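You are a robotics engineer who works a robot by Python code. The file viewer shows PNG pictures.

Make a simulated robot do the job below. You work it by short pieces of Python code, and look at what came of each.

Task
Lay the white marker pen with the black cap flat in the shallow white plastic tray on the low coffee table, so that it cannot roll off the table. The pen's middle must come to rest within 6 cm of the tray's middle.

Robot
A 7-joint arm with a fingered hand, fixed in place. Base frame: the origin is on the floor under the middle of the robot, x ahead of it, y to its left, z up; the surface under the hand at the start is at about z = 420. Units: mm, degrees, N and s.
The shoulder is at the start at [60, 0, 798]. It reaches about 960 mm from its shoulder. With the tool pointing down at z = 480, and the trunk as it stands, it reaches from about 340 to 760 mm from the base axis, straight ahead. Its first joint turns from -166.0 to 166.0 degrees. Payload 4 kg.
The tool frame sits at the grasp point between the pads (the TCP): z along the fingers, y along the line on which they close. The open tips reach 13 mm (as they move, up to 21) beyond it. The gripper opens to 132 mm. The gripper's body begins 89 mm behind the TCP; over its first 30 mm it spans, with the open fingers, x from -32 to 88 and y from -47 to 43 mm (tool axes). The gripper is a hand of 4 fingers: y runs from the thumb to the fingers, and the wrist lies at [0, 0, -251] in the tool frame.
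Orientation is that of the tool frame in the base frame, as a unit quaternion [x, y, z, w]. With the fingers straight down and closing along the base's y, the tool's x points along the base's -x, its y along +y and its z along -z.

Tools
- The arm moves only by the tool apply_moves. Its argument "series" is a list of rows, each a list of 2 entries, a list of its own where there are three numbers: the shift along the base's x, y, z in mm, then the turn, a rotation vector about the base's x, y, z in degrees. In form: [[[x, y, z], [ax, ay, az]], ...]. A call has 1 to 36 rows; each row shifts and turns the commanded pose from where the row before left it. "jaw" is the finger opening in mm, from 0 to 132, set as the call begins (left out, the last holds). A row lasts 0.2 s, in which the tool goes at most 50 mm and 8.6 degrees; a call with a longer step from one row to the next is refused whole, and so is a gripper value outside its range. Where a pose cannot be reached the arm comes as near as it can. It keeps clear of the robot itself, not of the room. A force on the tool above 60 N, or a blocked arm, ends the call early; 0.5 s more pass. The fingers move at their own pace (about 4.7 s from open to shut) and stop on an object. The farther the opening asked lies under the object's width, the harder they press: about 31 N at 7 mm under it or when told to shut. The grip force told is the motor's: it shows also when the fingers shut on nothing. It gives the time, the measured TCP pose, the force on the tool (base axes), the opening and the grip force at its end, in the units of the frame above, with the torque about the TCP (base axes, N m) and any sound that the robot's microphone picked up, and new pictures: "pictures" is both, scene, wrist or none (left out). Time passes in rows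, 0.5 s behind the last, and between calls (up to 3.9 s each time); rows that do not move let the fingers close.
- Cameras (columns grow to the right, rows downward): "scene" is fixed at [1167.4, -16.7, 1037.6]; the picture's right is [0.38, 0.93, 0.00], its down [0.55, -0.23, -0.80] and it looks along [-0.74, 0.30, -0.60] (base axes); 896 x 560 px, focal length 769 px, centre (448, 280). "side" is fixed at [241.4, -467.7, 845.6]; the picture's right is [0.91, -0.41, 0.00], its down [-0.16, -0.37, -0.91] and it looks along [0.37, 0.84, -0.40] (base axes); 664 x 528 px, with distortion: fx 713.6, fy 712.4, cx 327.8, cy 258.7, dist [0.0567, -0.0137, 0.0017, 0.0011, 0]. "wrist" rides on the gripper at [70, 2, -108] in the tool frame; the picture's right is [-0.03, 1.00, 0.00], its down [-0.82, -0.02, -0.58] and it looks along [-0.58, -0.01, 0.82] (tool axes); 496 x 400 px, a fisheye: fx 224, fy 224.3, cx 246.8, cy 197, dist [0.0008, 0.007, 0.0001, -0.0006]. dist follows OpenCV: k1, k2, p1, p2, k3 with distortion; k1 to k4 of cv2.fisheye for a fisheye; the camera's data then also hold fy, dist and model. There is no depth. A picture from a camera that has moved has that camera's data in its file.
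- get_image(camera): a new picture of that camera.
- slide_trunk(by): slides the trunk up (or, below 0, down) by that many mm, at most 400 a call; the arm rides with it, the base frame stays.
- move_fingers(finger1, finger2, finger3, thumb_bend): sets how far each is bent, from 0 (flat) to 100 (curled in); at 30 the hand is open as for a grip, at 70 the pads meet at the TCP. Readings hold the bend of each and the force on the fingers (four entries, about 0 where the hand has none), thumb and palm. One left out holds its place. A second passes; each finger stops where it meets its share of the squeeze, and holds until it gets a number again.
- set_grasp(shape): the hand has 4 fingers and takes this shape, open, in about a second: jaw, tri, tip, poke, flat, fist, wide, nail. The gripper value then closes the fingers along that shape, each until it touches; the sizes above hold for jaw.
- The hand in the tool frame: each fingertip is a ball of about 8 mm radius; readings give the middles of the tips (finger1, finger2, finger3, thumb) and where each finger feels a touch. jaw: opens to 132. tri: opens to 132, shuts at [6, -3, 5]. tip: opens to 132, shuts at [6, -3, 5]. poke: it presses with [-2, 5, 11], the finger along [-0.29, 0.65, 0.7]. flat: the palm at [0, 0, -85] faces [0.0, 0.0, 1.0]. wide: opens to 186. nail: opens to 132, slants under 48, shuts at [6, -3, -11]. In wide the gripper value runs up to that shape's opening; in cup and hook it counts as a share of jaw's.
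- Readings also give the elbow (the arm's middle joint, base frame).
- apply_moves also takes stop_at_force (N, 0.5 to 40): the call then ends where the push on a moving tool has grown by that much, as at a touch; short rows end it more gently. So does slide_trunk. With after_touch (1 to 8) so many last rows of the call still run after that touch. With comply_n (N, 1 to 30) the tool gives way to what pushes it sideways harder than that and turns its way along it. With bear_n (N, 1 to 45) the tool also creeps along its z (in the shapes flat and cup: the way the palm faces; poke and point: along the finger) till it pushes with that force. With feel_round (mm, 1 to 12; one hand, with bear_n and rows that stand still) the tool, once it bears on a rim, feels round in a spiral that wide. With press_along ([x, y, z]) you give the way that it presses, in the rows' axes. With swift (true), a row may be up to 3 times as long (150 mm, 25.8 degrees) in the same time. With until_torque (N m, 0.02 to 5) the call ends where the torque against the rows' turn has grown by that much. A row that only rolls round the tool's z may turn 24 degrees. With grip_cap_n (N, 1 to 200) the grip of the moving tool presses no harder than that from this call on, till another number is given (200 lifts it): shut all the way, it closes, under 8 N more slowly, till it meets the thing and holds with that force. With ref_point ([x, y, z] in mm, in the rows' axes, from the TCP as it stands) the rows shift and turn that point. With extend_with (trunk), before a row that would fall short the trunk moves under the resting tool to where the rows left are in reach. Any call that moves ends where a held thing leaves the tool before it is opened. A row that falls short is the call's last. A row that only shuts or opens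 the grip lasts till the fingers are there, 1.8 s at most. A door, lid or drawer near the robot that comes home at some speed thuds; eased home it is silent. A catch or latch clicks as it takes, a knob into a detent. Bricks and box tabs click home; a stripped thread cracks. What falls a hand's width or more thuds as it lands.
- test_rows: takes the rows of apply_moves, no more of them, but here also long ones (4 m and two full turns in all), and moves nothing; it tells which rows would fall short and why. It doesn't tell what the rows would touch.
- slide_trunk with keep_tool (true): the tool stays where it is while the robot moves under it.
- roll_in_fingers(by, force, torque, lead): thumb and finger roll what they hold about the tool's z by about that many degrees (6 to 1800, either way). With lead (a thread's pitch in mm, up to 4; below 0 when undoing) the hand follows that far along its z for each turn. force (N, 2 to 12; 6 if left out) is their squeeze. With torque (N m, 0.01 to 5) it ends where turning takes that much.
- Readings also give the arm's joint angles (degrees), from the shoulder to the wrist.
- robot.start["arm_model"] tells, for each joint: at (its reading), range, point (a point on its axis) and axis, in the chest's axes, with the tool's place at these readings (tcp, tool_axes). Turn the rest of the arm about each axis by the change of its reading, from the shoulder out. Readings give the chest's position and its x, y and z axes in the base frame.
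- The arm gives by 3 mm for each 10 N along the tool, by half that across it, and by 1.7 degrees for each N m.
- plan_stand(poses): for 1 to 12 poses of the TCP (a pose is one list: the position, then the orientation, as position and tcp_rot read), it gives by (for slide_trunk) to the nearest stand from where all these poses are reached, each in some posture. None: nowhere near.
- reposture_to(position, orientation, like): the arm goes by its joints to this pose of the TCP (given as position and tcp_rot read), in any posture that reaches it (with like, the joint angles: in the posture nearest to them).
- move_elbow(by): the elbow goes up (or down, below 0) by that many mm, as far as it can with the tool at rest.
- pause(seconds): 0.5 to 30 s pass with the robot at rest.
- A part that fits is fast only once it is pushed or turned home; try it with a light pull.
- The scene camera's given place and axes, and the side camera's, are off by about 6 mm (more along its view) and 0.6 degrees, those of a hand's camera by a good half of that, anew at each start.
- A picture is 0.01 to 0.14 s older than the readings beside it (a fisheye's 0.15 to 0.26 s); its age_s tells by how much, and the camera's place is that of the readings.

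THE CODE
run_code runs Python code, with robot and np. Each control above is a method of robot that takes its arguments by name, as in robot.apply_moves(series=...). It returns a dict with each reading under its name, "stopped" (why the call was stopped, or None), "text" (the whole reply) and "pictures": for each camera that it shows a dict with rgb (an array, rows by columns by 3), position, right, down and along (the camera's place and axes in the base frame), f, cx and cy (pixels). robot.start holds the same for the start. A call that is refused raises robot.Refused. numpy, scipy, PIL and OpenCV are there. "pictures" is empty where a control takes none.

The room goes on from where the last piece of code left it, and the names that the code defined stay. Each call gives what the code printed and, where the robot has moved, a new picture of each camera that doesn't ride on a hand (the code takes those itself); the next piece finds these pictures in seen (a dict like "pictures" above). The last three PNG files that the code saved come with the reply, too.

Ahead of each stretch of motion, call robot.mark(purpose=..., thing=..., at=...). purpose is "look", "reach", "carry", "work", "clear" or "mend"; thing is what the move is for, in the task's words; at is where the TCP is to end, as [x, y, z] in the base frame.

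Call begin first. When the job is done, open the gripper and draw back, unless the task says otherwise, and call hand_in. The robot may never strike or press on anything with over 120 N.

Request:
begin()

```text
The code runs in /workdir/runs/start0.
clock: 0.0
position: [545.1, 146.5, 707.3]
tcp_rot: [0.0, 1.0, 0.0, 0.0]
ft_force: [-0.5, 0.3, 0.2]
torque: [0.03, 0.01, 0.01]
gripper_width: 132.1
grasp_force: 0.1
shape: jaw
bend: [30.0, 30.0, 30.0, 30.0]
finger forces: [0.1, 0.0, 0.1, 0.1, 0.0, 0.0]
fingertips: [[17.6, 73.7, 4.4], [-18.4, 73.8, 5.5], [-18.0, -74.1, 4.7], [18.1, -73.9, 4.5]]
joint angles: [-20.5, 28.8, -5.1, 95.0, 3.0, 56.3, -75.6]
elbow: [259.1, 71.2, 1105.2]
trunk travel left (down, up): [-243.0, 347.0]
chest position: [1.3, -0.0, 804.7]
chest axes: [[1.0, 0.0, -0.0002], [0.0, 1.0, -0.0001], [0.0002, 0.0001, 1.0]]
at 0 s; pictures: scene, side
```

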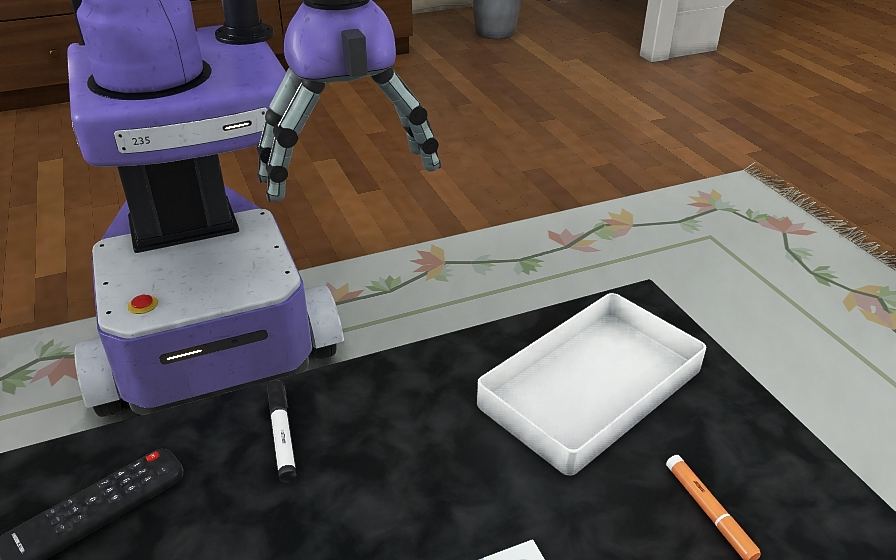

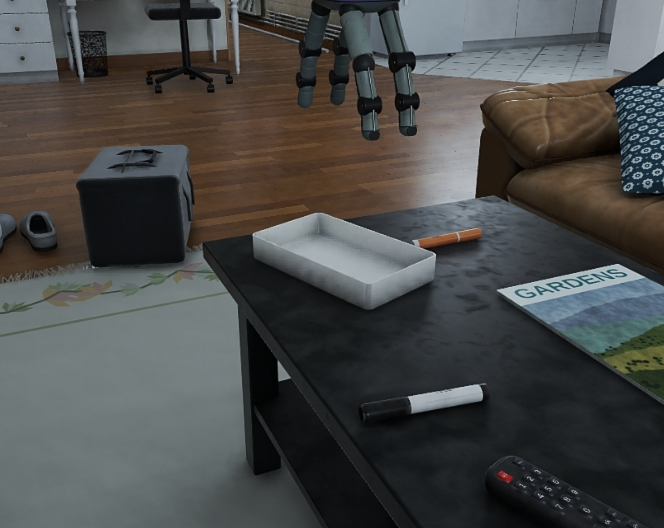

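```python
from PIL import Image
import cv2
print(robot.start.keys())
P={}
for c in ['scene','side','wrist']:
    r=robot.get_image(camera=c)
    P[c]=r['pictures'][c]
    print(c,{k:v for k,v in P[c].items() if k!='rgb'})
def crop(p,box,s,name):
    im=Image.fromarray(p['rgb']).crop(box); im=im.resize((im.width*s,im.height*s),Image.BICUBIC); im.save(name)
a=Image.fromarray(P['scene']['rgb']).crop((240,365,330,495)).resize((720,1040),Image.BICUBIC); a=a.point(lambda v:int(255*(v/255)**0.6)); a.save('a.png')
a=Image.fromarray(P['side']['rgb']).crop((345,365,505,440)).resize((1280,600),Image.BICUBIC); a=a.point(lambda v:int(255*(v/255)**0.6)); a.save('b.png')
crop(P['wrist'],(0,0,496,400),2,'c.png')
print(robot.start['arm_model'])
```

```text
dict_keys(['stopped', 'text', 'clock', 'position', 'tcp_rot', 'ft_force', 'torque', 'gripper_width', 'grasp_force', 'shape', 'bend', 'finger forces', 'fingertips', 'joint angles', 'elbow', 'trunk travel left (down, up)', 'chest position', 'chest axes', 'pictures', 'arm_model'])
scene {'position': array([1167.4,  -16.7, 1037.6]), 'right': array([0.3799, 0.925 , 0.    ]), 'down': array([ 0.5539, -0.2275, -0.8009]), 'along': array([-0.7408,  0.3042, -0.5988]), 'f': 769.3, 'cx': 448.0, 'cy': 280.0, 'age_s': 0.104}
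side {'position': array([ 241.4, -467.7,  845.6]), 'right': array([ 0.9138, -0.4062,  0.    ]), 'down': array([-0.164 , -0.3689, -0.9149]), 'along': array([ 0.3716,  0.836 , -0.4037]), 'f': 713.6, 'cx': 327.8, 'cy': 258.7, 'fy': 712.4, 'dist': array([ 0.0567, -0.0137,  0.0017,  0.0011,  0.    ]), 'model': 'radial', 'age_s': 0.099}
wrist {'position': array([474.6, 148.1, 814.3]), 'right': array([2.710e-02, 9.997e-01, 8.000e-04]), 'down': array([ 0.8161, -0.0225,  0.5776]), 'along': array([ 0.5774, -0.015 , -0.8163]), 'f': 224.0, 'cx': 246.8, 'cy': 197.0, 'fy': 224.3, 'dist': array([ 0.0008,  0.007 ,  0.0001, -0.0006]), 'model': 'fisheye', 'age_s': 0.233}
{'at': [-20.54, 28.82, -5.12, 95.03, 2.98, 56.28, -75.6], 'range': [[-164.0, 164.0], [-84.0, 118.0], [-147.0, 147.0], [2.0, 147.0], [-164.0, 164.0], [-115.0, 115.0], [-172.0, 172.0]], 'point': [[59.9, 0.0, -172.4], [59.8, -0.1, -6.8], [109.9, 18.7, 90.4], [258.5, 70.8, 299.1], [363.3, 99.7, 271.6], [544.3, 146.2, 146.9], [544.3, 146.3, 76.9]], 'axis': [[0.0002, 0.0001, -1.0], [-0.3509, 0.9364, 0.0], [0.4513, 0.1691, 0.8762], [-0.2763, 0.9601, -0.043], [0.8057, 0.207, -0.555], [-0.2486, 0.9686, 0.0003], [0.0, 0.0003, -1.0]], 'slides': [False, False, False, False, False, False, False], 'tcp': [544.4, 146.3, -104.5], 'tool_axes': [[-1.0, 0.0, 0.0], [0.0, 1.0, 0.0003], [0.0, 0.0003, -1.0]]}
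at 0 s; pictures: a.png, b.png, c.png
```

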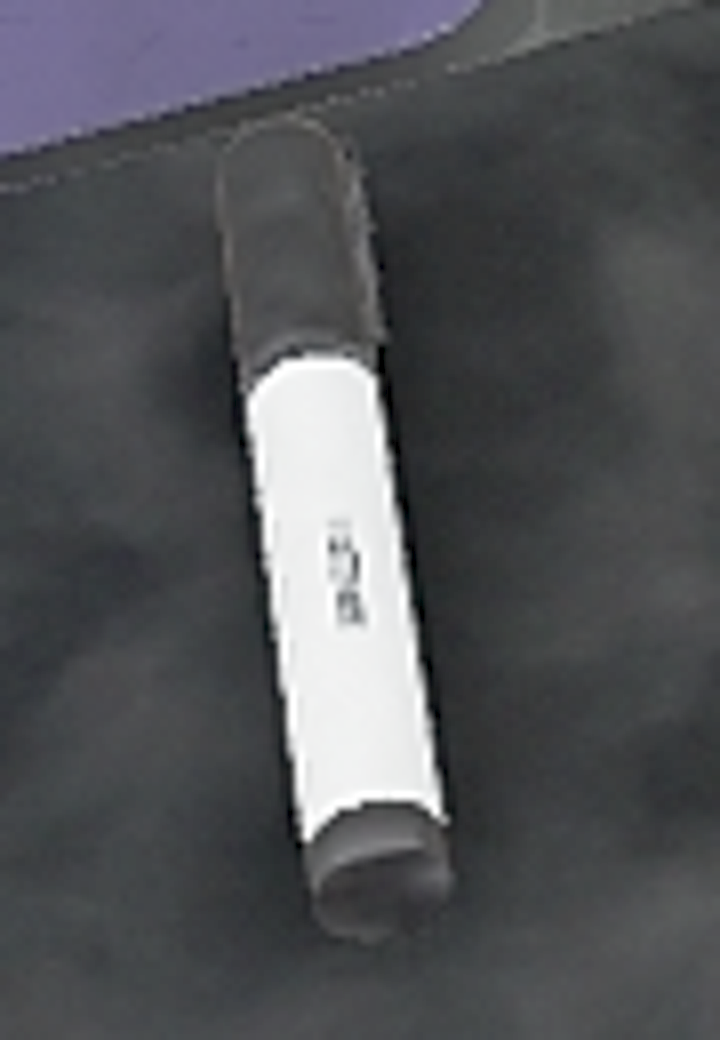

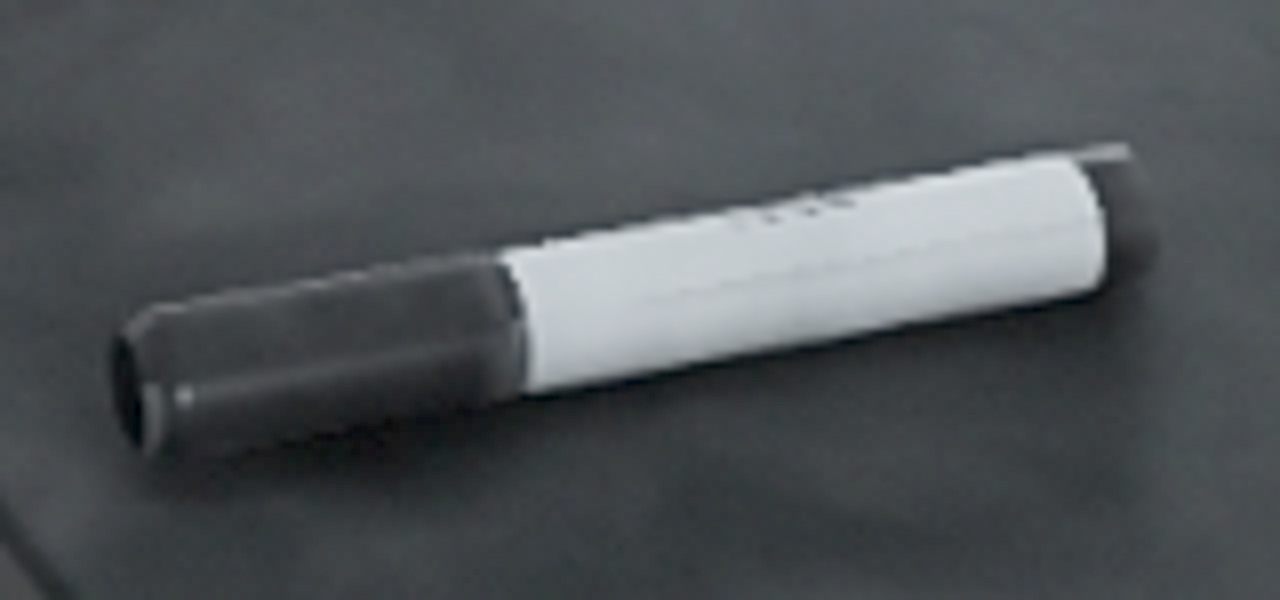

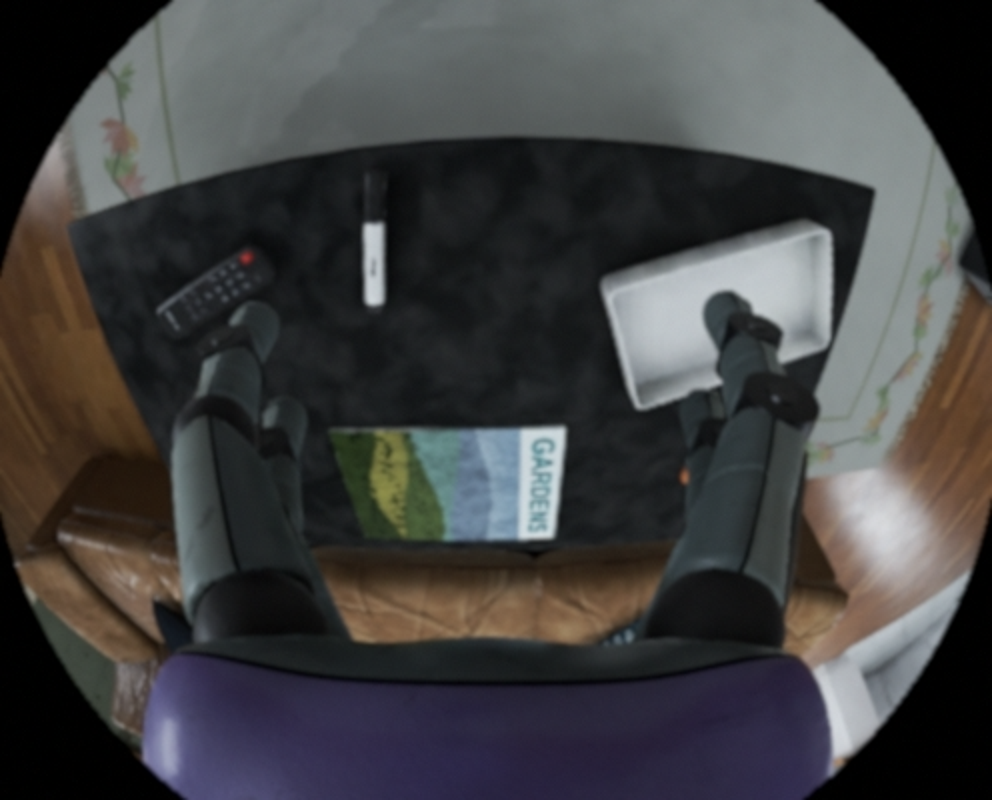

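```python
def ray(p,u,v):
    K=np.array([[p['f'],0,p['cx']],[0,p.get('fy',p['f']),p['cy']],[0,0,1.]])
    pt=np.array([[[u,v]]],float)
    if p.get('model')=='fisheye': x,y=cv2.fisheye.undistortPoints(pt,K,np.array(p['dist'],float))[0,0]
    elif 'dist' in p: x,y=cv2.undistortPoints(pt,K,np.array(p['dist'],float))[0,0]
    else: x,y=(u-p['cx'])/p['f'],(v-p['cy'])/p['f']
    d=np.array(p['along'])+x*np.array(p['right'])+y*np.array(p['down'])
    return np.array(p['position'],float),d/np.linalg.norm(d)
def proj(p,X):
    X=np.atleast_2d(np.array(X,float))-p['position']
    C=np.stack([X@p['right'],X@p['down'],X@p['along']],1)
    K=np.array([[p['f'],0,p['cx']],[0,p.get('fy',p['f']),p['cy']],[0,0,1.]])
    z=np.zeros(3)
    if p.get('model')=='fisheye': return cv2.fisheye.projectPoints(C[None],z,z,K,np.array(p['dist'],float))[0][0]
    return cv2.projectPoints(C,z,z,K,np.array(p.get('dist',np.zeros(5)),float))[0][:,0]
def tri(rs):
    A=np.zeros((3,3));b=np.zeros(3)
    for o,d in rs:
        M=np.eye(3)-np.outer(d,d);A+=M;b+=M@o
    X=np.linalg.solve(A,b)
    return X.round(1),[round(float(np.linalg.norm(np.cross(X-o,d))),1) for o,d in rs]
def onz(p,u,v,z):
    o,d=ray(p,u,v);return (o+d*(z-o[2])/d[2]).round(1)
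S,D,W=P['scene'],P['side'],P['wrist']
pts={'capend':((240+282/8,365+165/8),(345+135/8,365+385/8),(187.5,87)),
'cap/white':((240+312/8,365+400/8),(345+495/8,365+322/8),(187.3,111.5)),
'white/tail':((240+375/8,365+850/8),(345+1078/8,365+222/8),(187,151)),
'tail':((240+381/8,365+890/8),(345+1130/8,365+213/8),(187,156)),
'trayA':((478,379),(369,285),(301,140)),
'trayB':((572,451),(436,254),(319,204)),
'trayC':((705,346),(319,212),None),
'trayD':((612,293),(253,233),(413,111)),
'table corner':((650,280),(202,242),(437,95)),
'mag':((533,540),(497,290),(283,213))}
for k,(s,d,w) in pts.items():
    rs=[ray(S,*s),ray(D,*d)]
    print(k,tri(rs), tri(rs+[ray(W,*w)]) if w else '')
    z=429 if k in list(pts)[:4] else (420 if k in('mag','table corner') else 458)
    print('    ',onz(S,*s,z),onz(D,*d,z),onz(W,*w,z) if w else '')
tips=np.array(robot.start['fingertips']);T=np.array(robot.start['position'])+tips*[-1,1,-1]
print(proj(S,T),proj(D,T),proj(W,T))
crop(S,(460,275,720,490),4,'a.png');crop(D,(235,195,455,325),5,'b.png')
from PIL import ImageDraw
def overlay(p,X,box,s,gamma=1):
    im=Image.fromarray(p['rgb']).crop(box); im=im.resize((im.width*s,im.height*s),Image.BICUBIC).point(lambda v:int(255*(v/255)**gamma))
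    dr=ImageDraw.Draw(im)
    for u,v in proj(p,X):
        x,y=(u+.5-box[0])*s,(v+.5-box[1])*s
        dr.ellipse((x-3,y-3,x+3,y+3),outline='red',width=2)
    return im
def row(ims,name):
    o=Image.new('RGB',(sum(i.width for i in ims),max(i.height for i in ims)));x=0
    for i in ims:o.paste(i,(x,0));x+=i.width
    o.save(name)
row([overlay(S,T,(240,100,460,220),4),overlay(D,T,(280,40,430,160),4)],'c.png')
```

```text
capend (array([509.7,  44.2, 421.7]), [5.7, 5.7]) (array([512.9,  44.7, 422.6]), [5.2, 7.1, 4.0])
     [523.3  39.3 429. ] [504.4  43.  429. ] [516.2  46.7 429. ]
cap/white (array([556.5,  38.3, 421.7]), [5.4, 5.4]) (array([558.8,  38.9, 422.4]), [5.3, 6.1, 2.9])
     [568.9  33.6 429. ] [550.7  36.7 429. ] [560.2  41.3 429. ]
white/tail (array([636. ,  28.7, 421.4]), [4.8, 4.8]) (array([637.6,  28.6, 422.4]), [4.5, 5.4, 2.0])
     [646.7  24.4 429. ] [628.7  25.9 429. ] [636.9  30.2 429. ]
tail (array([643. ,  27.8, 421.7]), [4.5, 4.5]) (array([645.8,  27.6, 423.6]), [4.1, 6.1, 3.7])
     [653.1  23.7 429. ] [635.9  25.  429. ] [647.4  28.6 429. ]
trayA (array([617.4, 245.8, 451.7]), [3.2, 3.2]) (array([615.4, 243.1, 451.1]), [3.7, 4.7, 4.5])
     [626.7 240.1 458. ] [612.  240.2 458. ] [609.9 237.5 458. ]
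trayB (array([744.3, 290.9, 452.9]), [4.7, 4.7]) (array([746.4, 290.3, 455.1]), [4.9, 5.5, 3.4])
     [752.2 283.8 458. ] [739.5 289.6 458. ] [748.5 290.3 458. ]
trayC (array([664.4, 510.8, 451.6]), [5.4, 5.4]) 
     [675.6 498.8 458. ] [659.9 508.  458. ] 
trayD (array([539. , 464.8, 452.5]), [5.6, 5.6]) (array([538.4, 465.4, 452.3]), [5.9, 5.3, 0.9])
     [551.7 454.3 458. ] [536.  464.9 458. ] [536.6 460.9 458. ]
table corner (array([486.3, 565.2, 408.6]), [6.1, 6.1]) (array([490.3, 564.6, 410.8]), [6.5, 7.7, 6.2])
     [506.2 547.6 420. ] [480.3 552.4 420. ] [495.7 558.4 420. ]
mag (array([799.2, 222.3, 418.2]), [4.7, 4.7]) (array([800. , 222.4, 419. ]), [4.9, 4.7, 1.3])
     [804.  217.4 420. ] [798.  226.8 420. ] [800.7 222.7 420. ]
[[423.303226   135.44565977]
 [437.113394   152.4397043 ]
 [280.37698315 181.25227933]
 [271.92274178 162.86900056]] [[310.43608733  94.40504292]
 [341.96814886  92.73984307]
 [412.688804   121.14085557]
 [376.04525037 124.81610435]] [[368.49028841 159.16886217]
 [354.98503485 205.64747218]
 [140.94476741 210.59512048]
 [125.50117172 164.33576295]]
at 0 s; pictures: a.png, b.png, c.png
```

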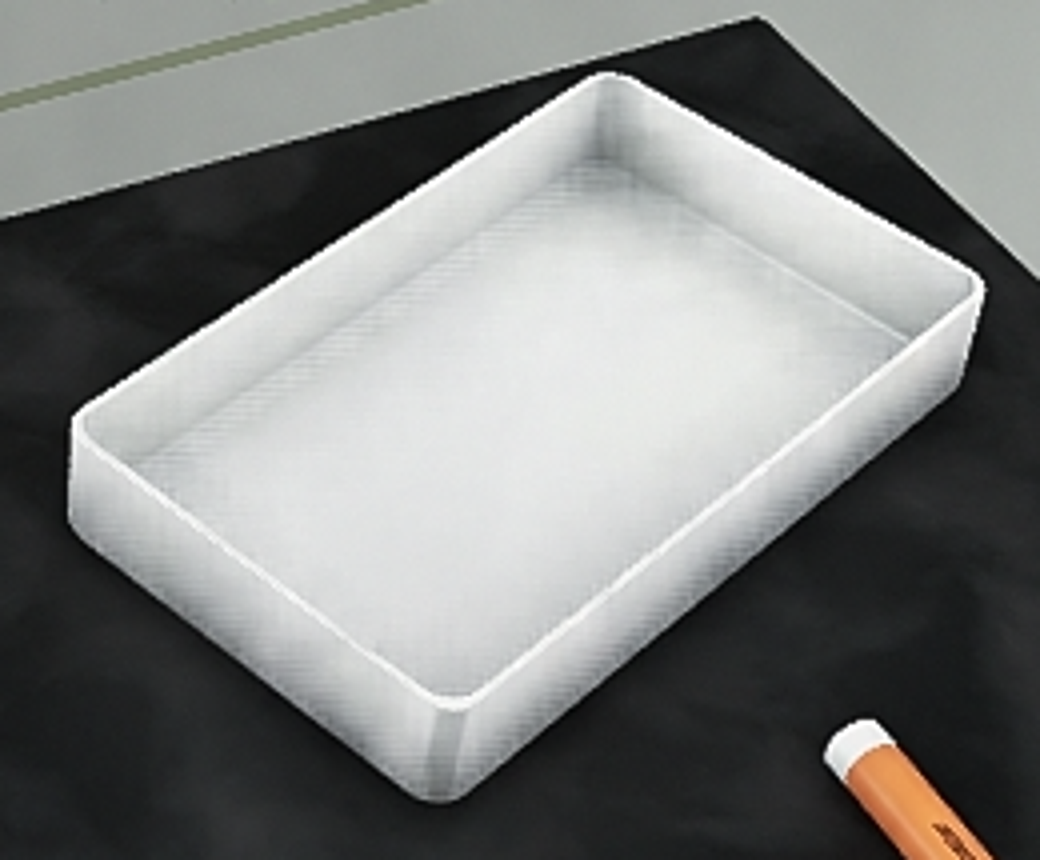

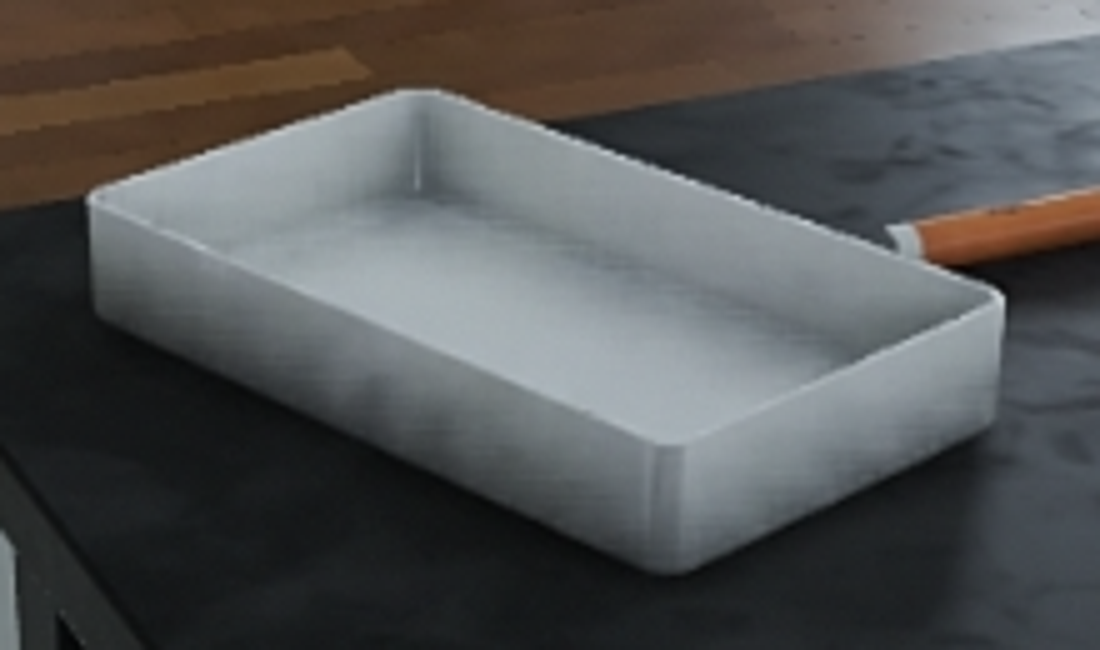

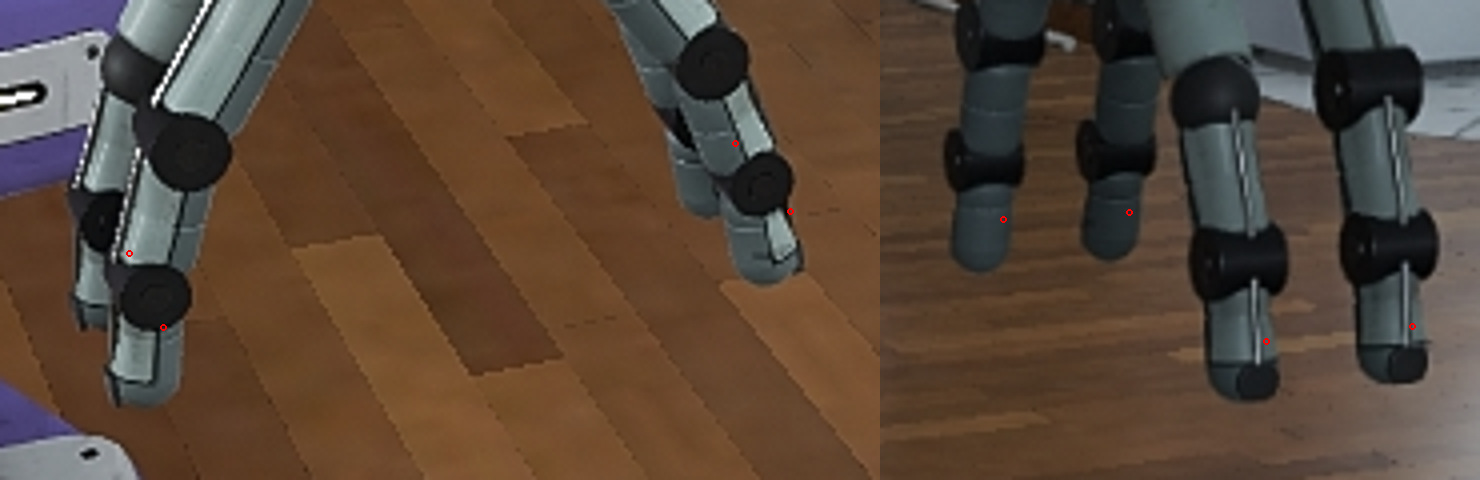

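```python
from scipy.optimize import least_squares
from scipy.spatial.transform import Rotation as Rot
def adj(p,x):
    q=dict(p);R=Rot.from_rotvec(np.radians(x[3:]))
    q['position']=p['position']+x[:3]
    for k in('right','down','along'):q[k]=R.apply(p[k])
    return q
tipsN=np.array([[18,74,5],[-18,74,5],[-18,-74,5],[18,-74,5.]])
T=np.array(robot.start['position'])+tipsN*[-1,1,-1]
tS=np.array([(703,190),(763,250),(144,372),(104,298)])/4+[239.5,99.5]
tD=(np.array([(980,243),(1110,233),(1392,350),(1243,367)])-[880,0])/4+[279.5,39.5]
obs={'capend':((240+282/8,365+165/8),(345+135/8,365+385/8),(187.5,87)),
'cap/white':((240+312/8,365+400/8),(345+495/8,365+322/8),(187.3,111.5)),
'white/tail':((240+375/8,365+850/8),(345+1078/8,365+222/8),(187,151)),
'tail':((240+381/8,365+890/8),(345+1130/8,365+213/8),None),
'A':((460+76/4,275+420/4),(235+665/5,195+444/5),(301,140)),
'B':((460+455/4,275+703/4),(235+1002/5,195+297/5),(319,204)),
'C':((460+983/4,275+286/4),(235+420/5,195+90/5),None),
'D':((460+610/4,275+73/4),(235+90/5,195+198/5),(414,113)),
'Ab':((460+70/4,275+522/4),(235+665/5,195+574/5),None),
'Bb':((460+442/4,275+802/4),(235+995/5,195+420/5),None),
'tc':((460+760/4,275+15/4),(202.5,242.5),(437.5,95)),
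'mag':((533.5,540.5),(497,290.5),(283.3,213))}
names=list(obs)
X0=np.array([tri([ray(S,*obs[k][0]),ray(D,*obs[k][1])])[0] for k in names])
def res(x):
    cs=[adj(S,x[:6]),adj(D,x[6:12]),adj(W,x[12:18])];X=x[18:].reshape(-1,3)
    r=[x[:6]/[5,5,5,.5,.5,.5],x[6:12]/[5,5,5,.5,.5,.5],x[12:18]/[3,3,3,.3,.3,.3]]
    r+=[(proj(cs[0],T)-tS).ravel(),(proj(cs[1],T)-tD).ravel()]
    for k,Xk in zip(names,X):
        for c,o in zip(cs,obs[k]):
            if o is not None:r.append((proj(c,Xk)[0]-(np.array(o)-.5))/1.0)
    return np.concatenate(r)
sol=least_squares(res,np.r_[np.zeros(18),X0.ravel()])
print(sol.cost,sol.x[:18].reshape(3,6).round(2))
XX=dict(zip(names,sol.x[18:].reshape(-1,3)))
for k in names:print(k,XX[k].round(1))
S2,D2=adj(S,sol.x[:6]),adj(D,sol.x[6:12])
pm=(XX['capend']+XX['tail'])/2;d=XX['tail']-XX['capend'];print(pm,np.linalg.norm(d),np.degrees(np.arctan2(d[1],d[0])))
tm=sum(XX[k] for k in 'ABCD')/4;d=XX['D']+XX['C']-XX['A']-XX['B'];print(tm,np.linalg.norm(d)/2,np.degrees(np.arctan2(d[1],d[0])),np.linalg.norm(XX['A']-XX['B']))
print('dia',140/8/769*((pm-S['position'])@S['along']),138/8/713*((pm-D['position'])@D['along']))
```

```text
32.99677134817102 [[ 1.21  0.15  5.65  0.34  0.31 -0.43]
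 [ 4.52  1.16  2.71  0.16 -0.01 -0.13]
 [-0.43  4.25  6.57  0.15 -0.07 -0.06]]
capend [512.7  49.  430.5]
cap/white [558.9  42.8 430.3]
white/tail [637.6  32.4 429.9]
tail [644.5  31.4 430.2]
A [618.6 249.8 459.2]
B [747.8 295.4 461.4]
C [668.9 515.7 459.6]
D [542.3 471.1 460.1]
Ab [621.8 250.3 423.4]
Bb [747.5 296.1 423.6]
tc [491.9 569.8 420.1]
mag [801.5 225.7 425.7]
[578.55550776  40.18382286 430.31566457] 132.98131817155647 -7.62676154494406
[644.39698202 382.99826992 460.07395802] 234.00967790811933 109.34782789261831 137.03364971054268
dia 18.596012456789314 17.359551987214285
at 0 s; pictures: none, as the robot has not moved
```

```python
def quat(yaw): return (Rot.from_euler('z',yaw,degrees=True)*Rot.from_quat([0,1,0,0])).as_quat().tolist()
r=robot.test_rows(series=[[[33,-107,-200],[0,0,-7.6]],[[0,0,-70],[0,0,0]],[[0,0,80],[0,0,0]],[[66,344,0],[0,0,-63]],[[0,0,-78],[0,0,0]]]);print(r['text'])
try:
    r=robot.plan_stand(poses=[[578,39,437]+quat(-7.6),[644,383,438]+quat(-70.7),[644,383,560]+quat(-70.7)]);print(r['text'])
except Exception as e: print(e)
```

```text
every row is in reach
fingertips at the last pose, as now bent (base frame): [[707.0, 425.0, 433.0], [719.0, 391.0, 433.0], [580.0, 342.0, 432.0], [568.0, 376.0, 432.0]]
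by: None
at 0 s; pictures: scene, side
```

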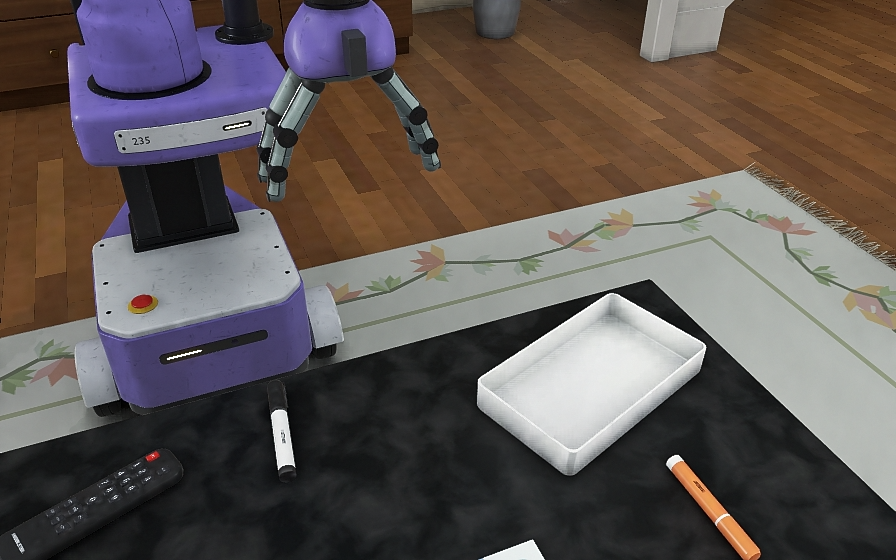

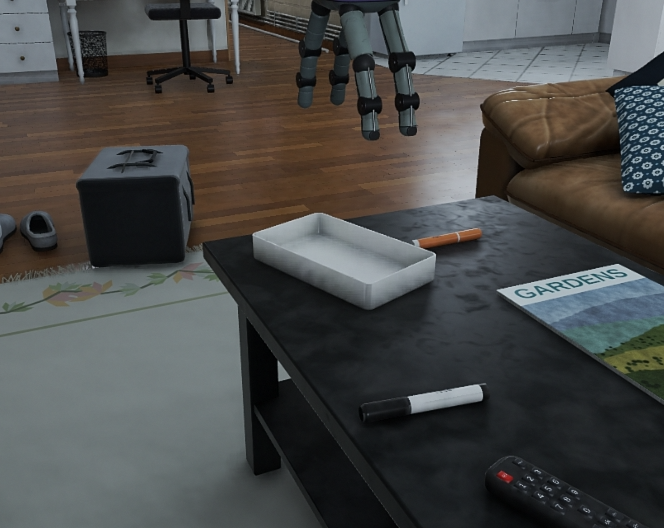

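```python
for e in (10,20,40,60):
    r=robot.test_rows(series=[[[33,-107,-200],[0,0,-7.6]],[[66+e*.84,344+e*.55,0],[0,0,-63]],[[0,0,-78],[0,0,0]]]);print(e,r['text'])
for p in ([578,39,437]+quat(-7.6),[644,383,438]+quat(-70.7),[644,383,560]+quat(-70.7)):
    print(robot.plan_stand(poses=[p])['text'])
```

```text
10 would fall short: row 2, 3 (row 2: the arm is stretched; short by 6.0 mm and 1.0 degrees; no clear posture reaches the last pose from here; it does with the tool turned by [27.0, -13.0, 0.0] degrees about the base axes; with extend_with the robot looks for a place from which the rows are in reach)
fingertips at the last pose, as now bent (base frame): [[716.0, 430.0, 423.0], [728.0, 396.0, 423.0], [588.0, 347.0, 422.0], [576.0, 381.0, 422.0]]
20 would fall short: row 2, 3 (row 2: the arm is stretched; short by 20.0 mm and 3.0 degrees; no clear posture reaches the last pose from here; it does with the tool turned by [27.0, -13.0, 0.0] degrees about the base axes; with extend_with the robot looks for a place from which the rows are in reach)
fingertips at the last pose, as now bent (base frame): [[724.0, 436.0, 423.0], [736.0, 402.0, 423.0], [596.0, 353.0, 422.0], [584.0, 387.0, 422.0]]
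40 would fall short: row 2, 3 (row 2: the arm is stretched; short by 48.0 mm and 8.0 degrees; no clear posture reaches the last pose from here; it does with the tool turned by [27.0, -13.0, 0.0] degrees about the base axes; with extend_with the robot looks for a place from which the rows are in reach)
fingertips at the last pose, as now bent (base frame): [[741.0, 447.0, 423.0], [753.0, 413.0, 423.0], [613.0, 364.0, 422.0], [601.0, 398.0, 422.0]]
60 would fall short: row 2, 3 (row 2: the arm is stretched; short by 73.0 mm and 12.0 degrees; no clear posture reaches the last pose from here; it does with the tool turned by [10.0, -28.0, 0.0] degrees about the base axes; with extend_with the robot looks for a place from which the rows are in reach)
fingertips at the last pose, as now bent (base frame): [[758.0, 458.0, 423.0], [770.0, 424.0, 423.0], [630.0, 375.0, 422.0], [618.0, 409.0, 422.0]]
by: 0.0
by: None
by: None
at 0 s; pictures: scene, side
```

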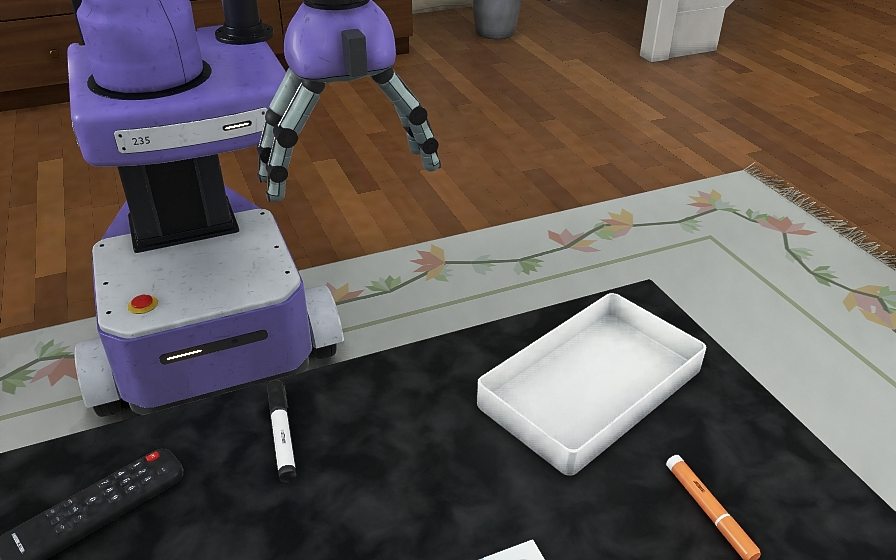

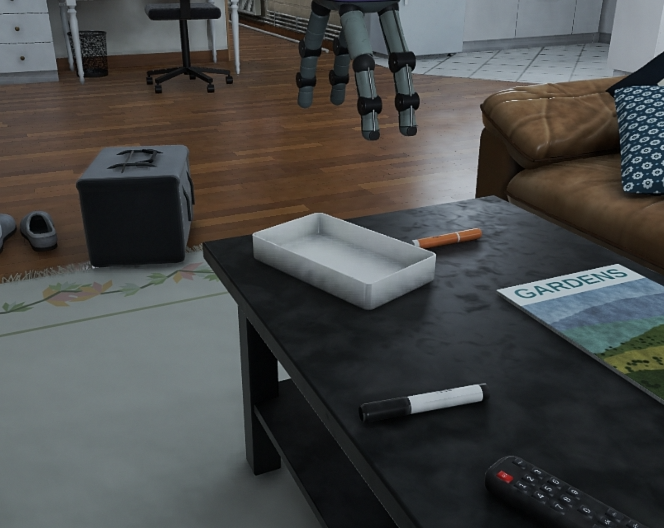

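```python
cmd=np.array(robot.start['position'],float);yaw=0.
def rows_from(Ps,Ys):
    return [[(Ps[i+1]-Ps[i]).tolist(),[0,0,float(Ys[i+1]-Ys[i])]] for i in range(len(Ps)-1)]
def sm(t): 
    t=np.clip(t,0,1);return t*t*(3-2*t)
goal=np.array([579,39.5,480.]);t=np.linspace(0,1,16)
Ps=cmd+np.stack([sm(t/.85),sm(t/.85),sm(t)],1)*(goal-cmd);Ys=-7.6*sm(t/.85)
robot.mark(purpose='reach',thing='white marker pen with the black cap',at=[579,39.5,440])
r=robot.apply_moves(series=rows_from(Ps,Ys),jaw=38);print(r['text'])
cmd=goal;yaw=-7.6
def snap(): return [robot.get_image(camera=c)['pictures'][c] for c in('scene','side','wrist')]
S1,D1,W1=snap();r1=r
def tipsB(r): return np.array(r['position'])+Rot.from_quat(r['tcp_rot']).apply(np.array(r['fingertips']))
pen=np.array([XX[k] for k in names[:4]]);Q=np.vstack([pen,tipsB(r)])
row([overlay(adj(S1,sol.x[:6]),Q,(220,320,350,495),5,.6),overlay(adj(D1,sol.x[6:12]),Q,(345,290,505,440),5,.6)],'a.png')
overlay(W1,Q,(100,0,400,330),3,.7).save('b.png')
```

```text
clock: 3.4
position: [579.2, 39.9, 480.2]
tcp_rot: [0.067, 0.998, 0.003, -0.002]
ft_force: [-0.2, -0.7, -0.2]
torque: [0.0, 0.01, 0.01]
gripper_width: 37.1
grasp_force: 0.1
shape: jaw
bend: [58.0, 58.0, 59.0, 59.0]
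finger forces: [0.0, 0.0, 0.0, 0.0, 0.0, 0.0]
fingertips: [[18.5, 27.8, 5.5], [-17.6, 27.1, 5.9], [-17.7, -27.0, 6.2], [17.6, -26.6, 4.7]]
joint angles: [-7.2, 53.4, -4.2, 95.9, 7.2, 31.1, -83.7]
elbow: [377.2, 35.9, 988.1]
joints allow a turn about the tool's z of: [300.0, -140.0]
trunk travel left (down, up): [-243.0, 347.0]
chest position: [1.3, -0.0, 805.1]
chest axes: [[1.0, 0.0, -0.0003], [0.0, 1.0, -0.0001], [0.0003, 0.0001, 1.0]]
at 3 s; pictures: scene, side, a.png, b.png
```

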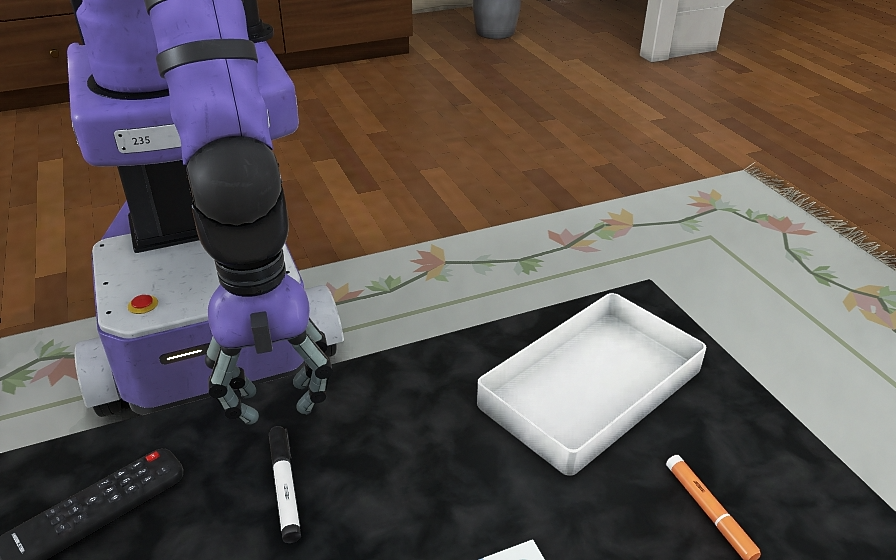

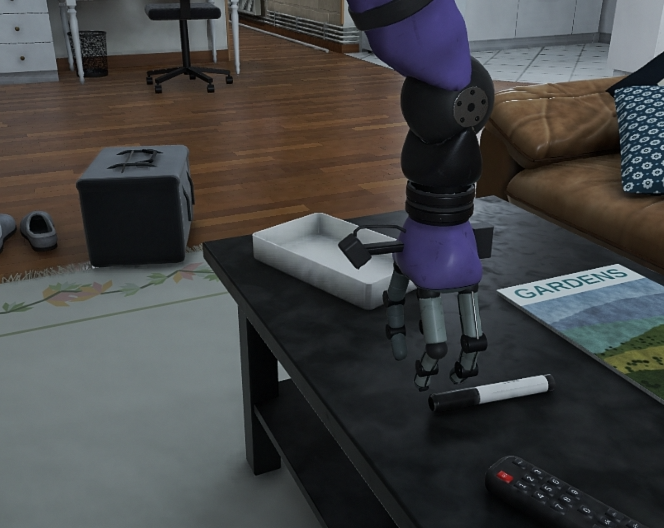

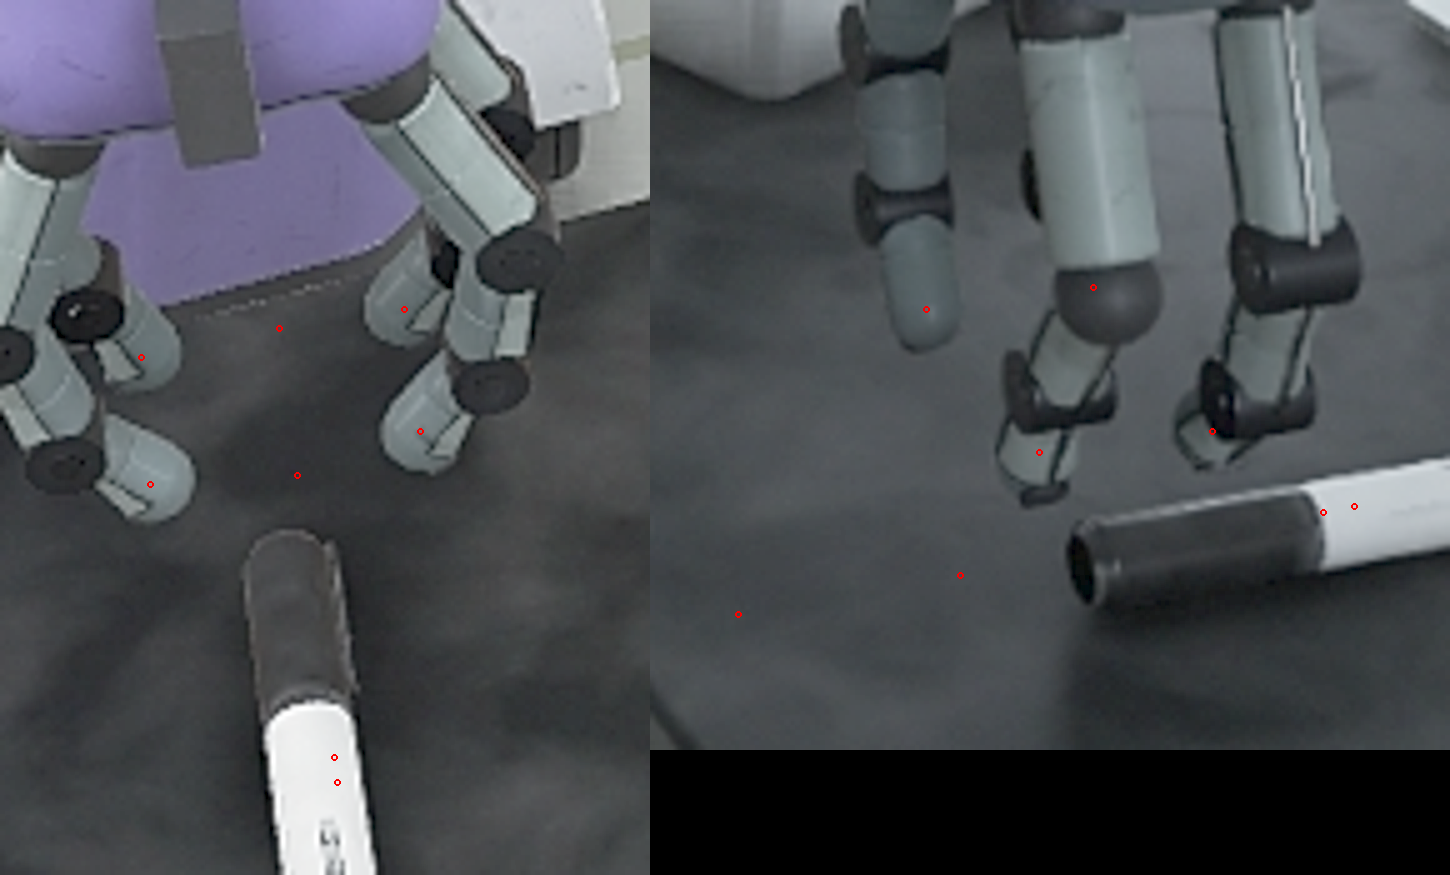

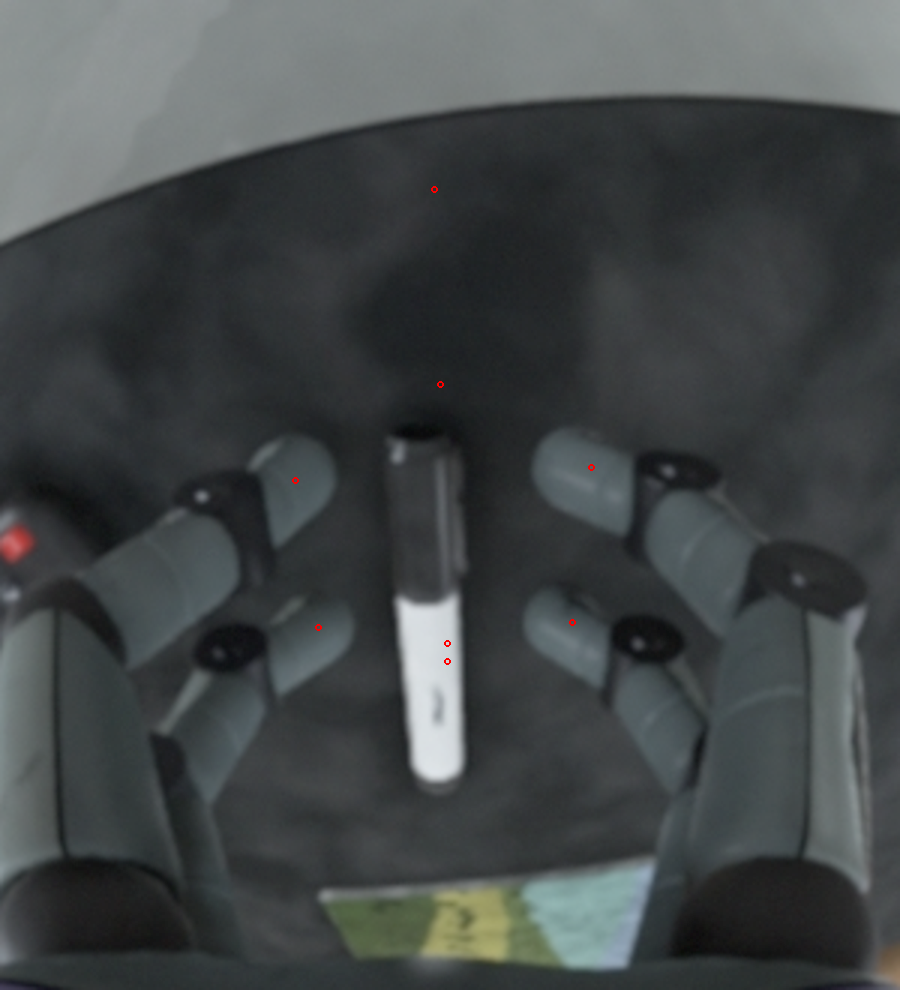

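```python
S3,D3,W3=snap()
def whitec(p,box,th):
    g=p['rgb'][box[1]:box[3],box[0]:box[2]].min(2)>th
    n,l,st,ce=cv2.connectedComponentsWithStats(g.astype(np.uint8));i=1+np.argmax(st[1:,4]);return ce[i]+box[:2],st[i,4]
print(whitec(S1,(260,440,320,550),200),whitec(seen['scene'],(260,440,320,550),200),whitec(S3,(260,440,320,550),200))
g=lambda v:int(255*(v/255)**0.6)
Image.fromarray(S3['rgb']).crop((240,420,330,550)).resize((720,1040),Image.BICUBIC).point(g).save('a.png')
Image.fromarray(D3['rgb']).crop((410,355,570,430)).resize((1280,600),Image.BICUBIC).point(g).save('b.png')
Image.fromarray(W3['rgb']).crop((180,130,310,275)).resize((910,1015),Image.BICUBIC).point(g).save('c.png')
```

```text
(array([285.16281221, 493.82053654]), np.int32(1081)) (array([285.16111111, 493.81759259]), np.int32(1080)) (array([285.15711645, 493.83918669]), np.int32(1082))
at 3 s; pictures: a.png, b.png, c.png
```

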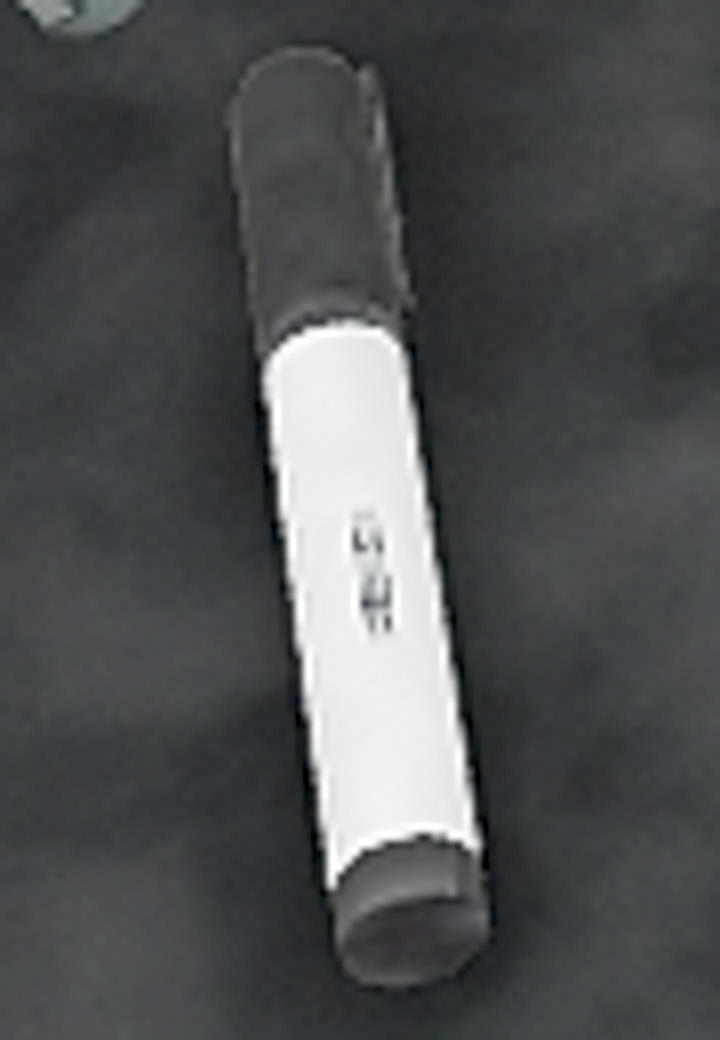

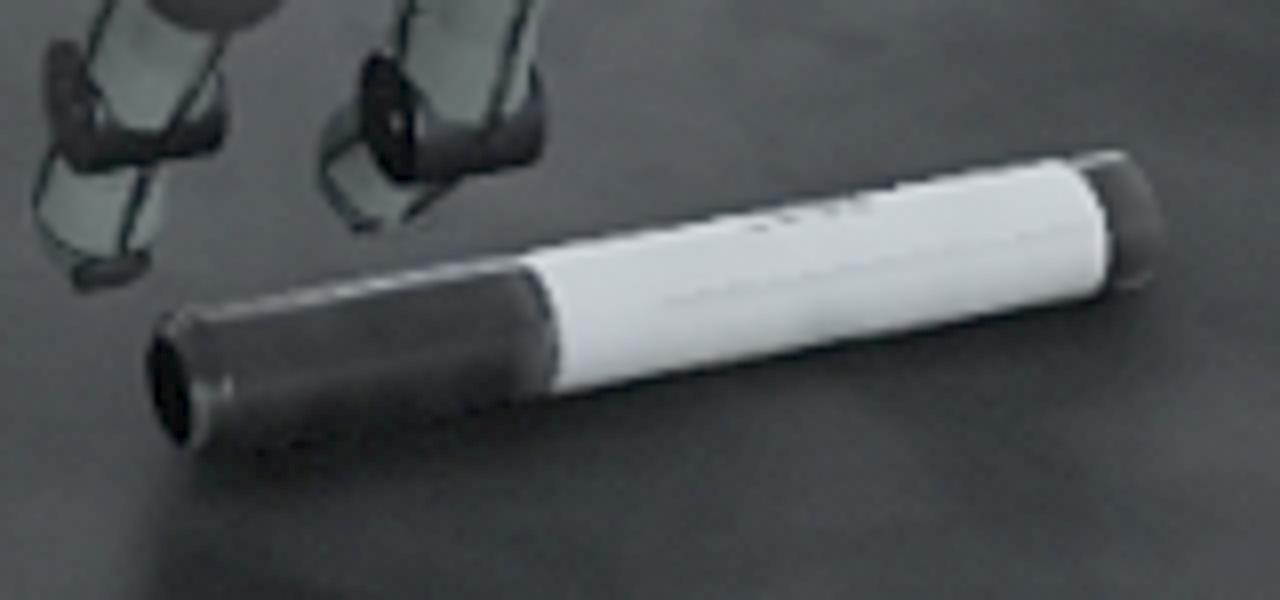

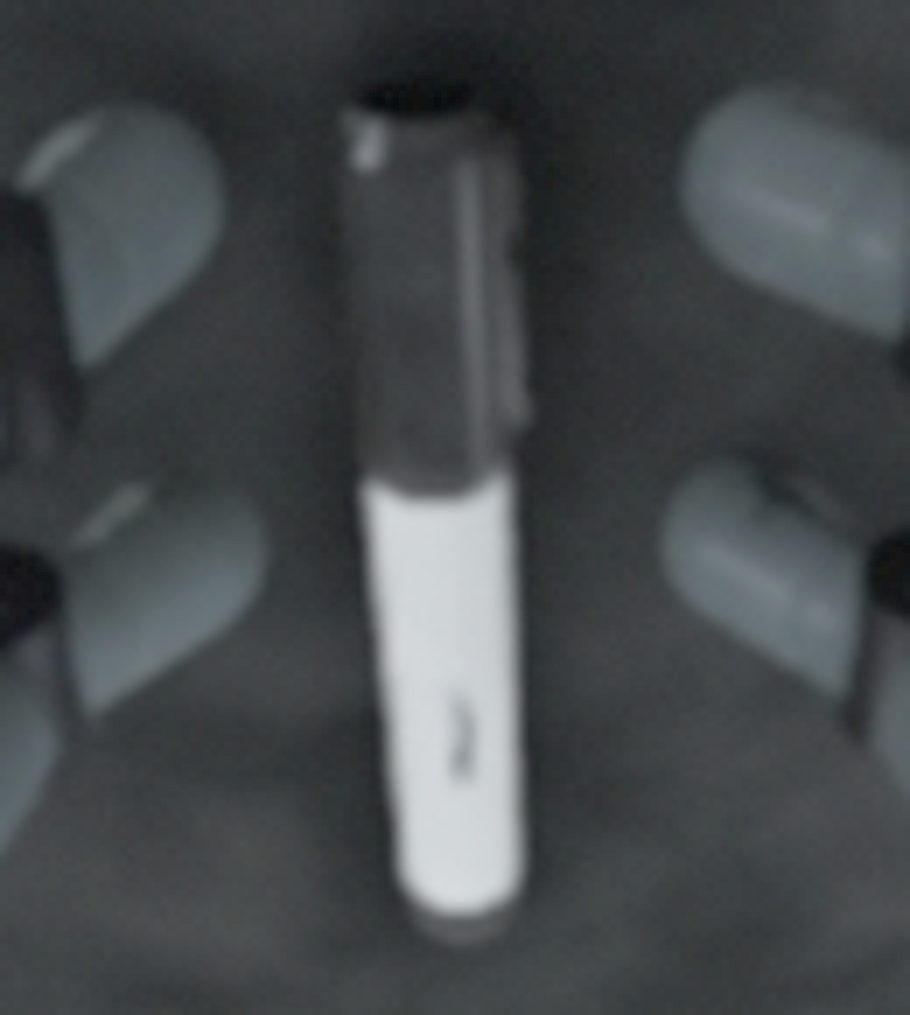

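```python
o2={'capend':((240+297/8,420+103/8),(410+175/8,355+385/8),(180+416/7,130+110/7)),
'cap/white':((240+334/8,420+372/8),(410+525/8,355+325/8),(180+436/7,130+470/7)),
'white/tail':((240+405/8,420+888/8),(410+1078/8,355+225/8),(180+461/7,130+858/7)),
'tail':((240+412/8,420+935/8),(410+1130/8,355+218/8),(180+463/7,130+888/7))}
Tb=np.array(r1['position'])+Rot.from_quat(r1['tcp_rot']).apply([[18,27,5.5],[-18,27,5.5],[-18,-27,5.5],[18,-27,5.5]])
tS1=np.array([(403,307),(421,432),(155,481),(143,352)])/5+[219.5,319.5]
tW1=np.array([(775,182),(738,537),(190,555),(128,200)])/7+[179.5,129.5]
print(proj(S2,Tb)-tS1, proj(W3,Tb)-tW1)
N={}
for k,(s,d,w) in o2.items():
    s,d,w=[np.array(a)-.5 for a in(s,d,w)]
    N[k]=tri([ray(S2,*s),ray(D2,*d)])[0]
    print(k,tri([ray(S2,*s),ray(D2,*d)]),tri([ray(S2,*s),ray(D2,*d),ray(W3,*w)]),onz(W3,*w,430))
pm=(N['capend']+N['tail'])/2;d=N['tail']-N['capend'];print(pm,np.linalg.norm(d),np.degrees(np.arctan2(d[1],d[0])))
```

```text
[[-0.41905997  0.91779016]
 [-0.1054433  -0.07505347]
 [-0.93176035  0.34883989]
 [-0.61863858  1.44883269]] [[ 5.08183224  0.70688757]
 [ 5.21806462  1.78636922]
 [-1.16493855  0.86111219]
 [-0.44141396  0.37871628]]
capend (array([583. ,  35. , 430.4]), [0.5, 0.5]) (array([578.5,  34.9, 427.8]), [1.7, 5.2, 5.6]) [571.5  35.3 430. ]
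cap/white (array([630.1,  28.9, 430.6]), [0.1, 0.1]) (array([626.2,  28.9, 427.2]), [0.7, 5.2, 5.3]) [617.7  29.5 430. ]
white/tail (array([708.7,  19.3, 430.5]), [0.1, 0.1]) (array([704.4,  19.4, 425.1]), [0.3, 6.9, 6.9]) [688.3  20.9 430. ]
tail (array([715.7,  18.2, 430.7]), [0.5, 0.5]) (array([711.6,  18.4, 425.2]), [0.6, 6.8, 6.8]) [695.4  20.  430. ]
[649.35  26.6  430.55] 133.75956040597626 -7.2153378849627945
at 3 s; pictures: none, as the robot has not moved
```

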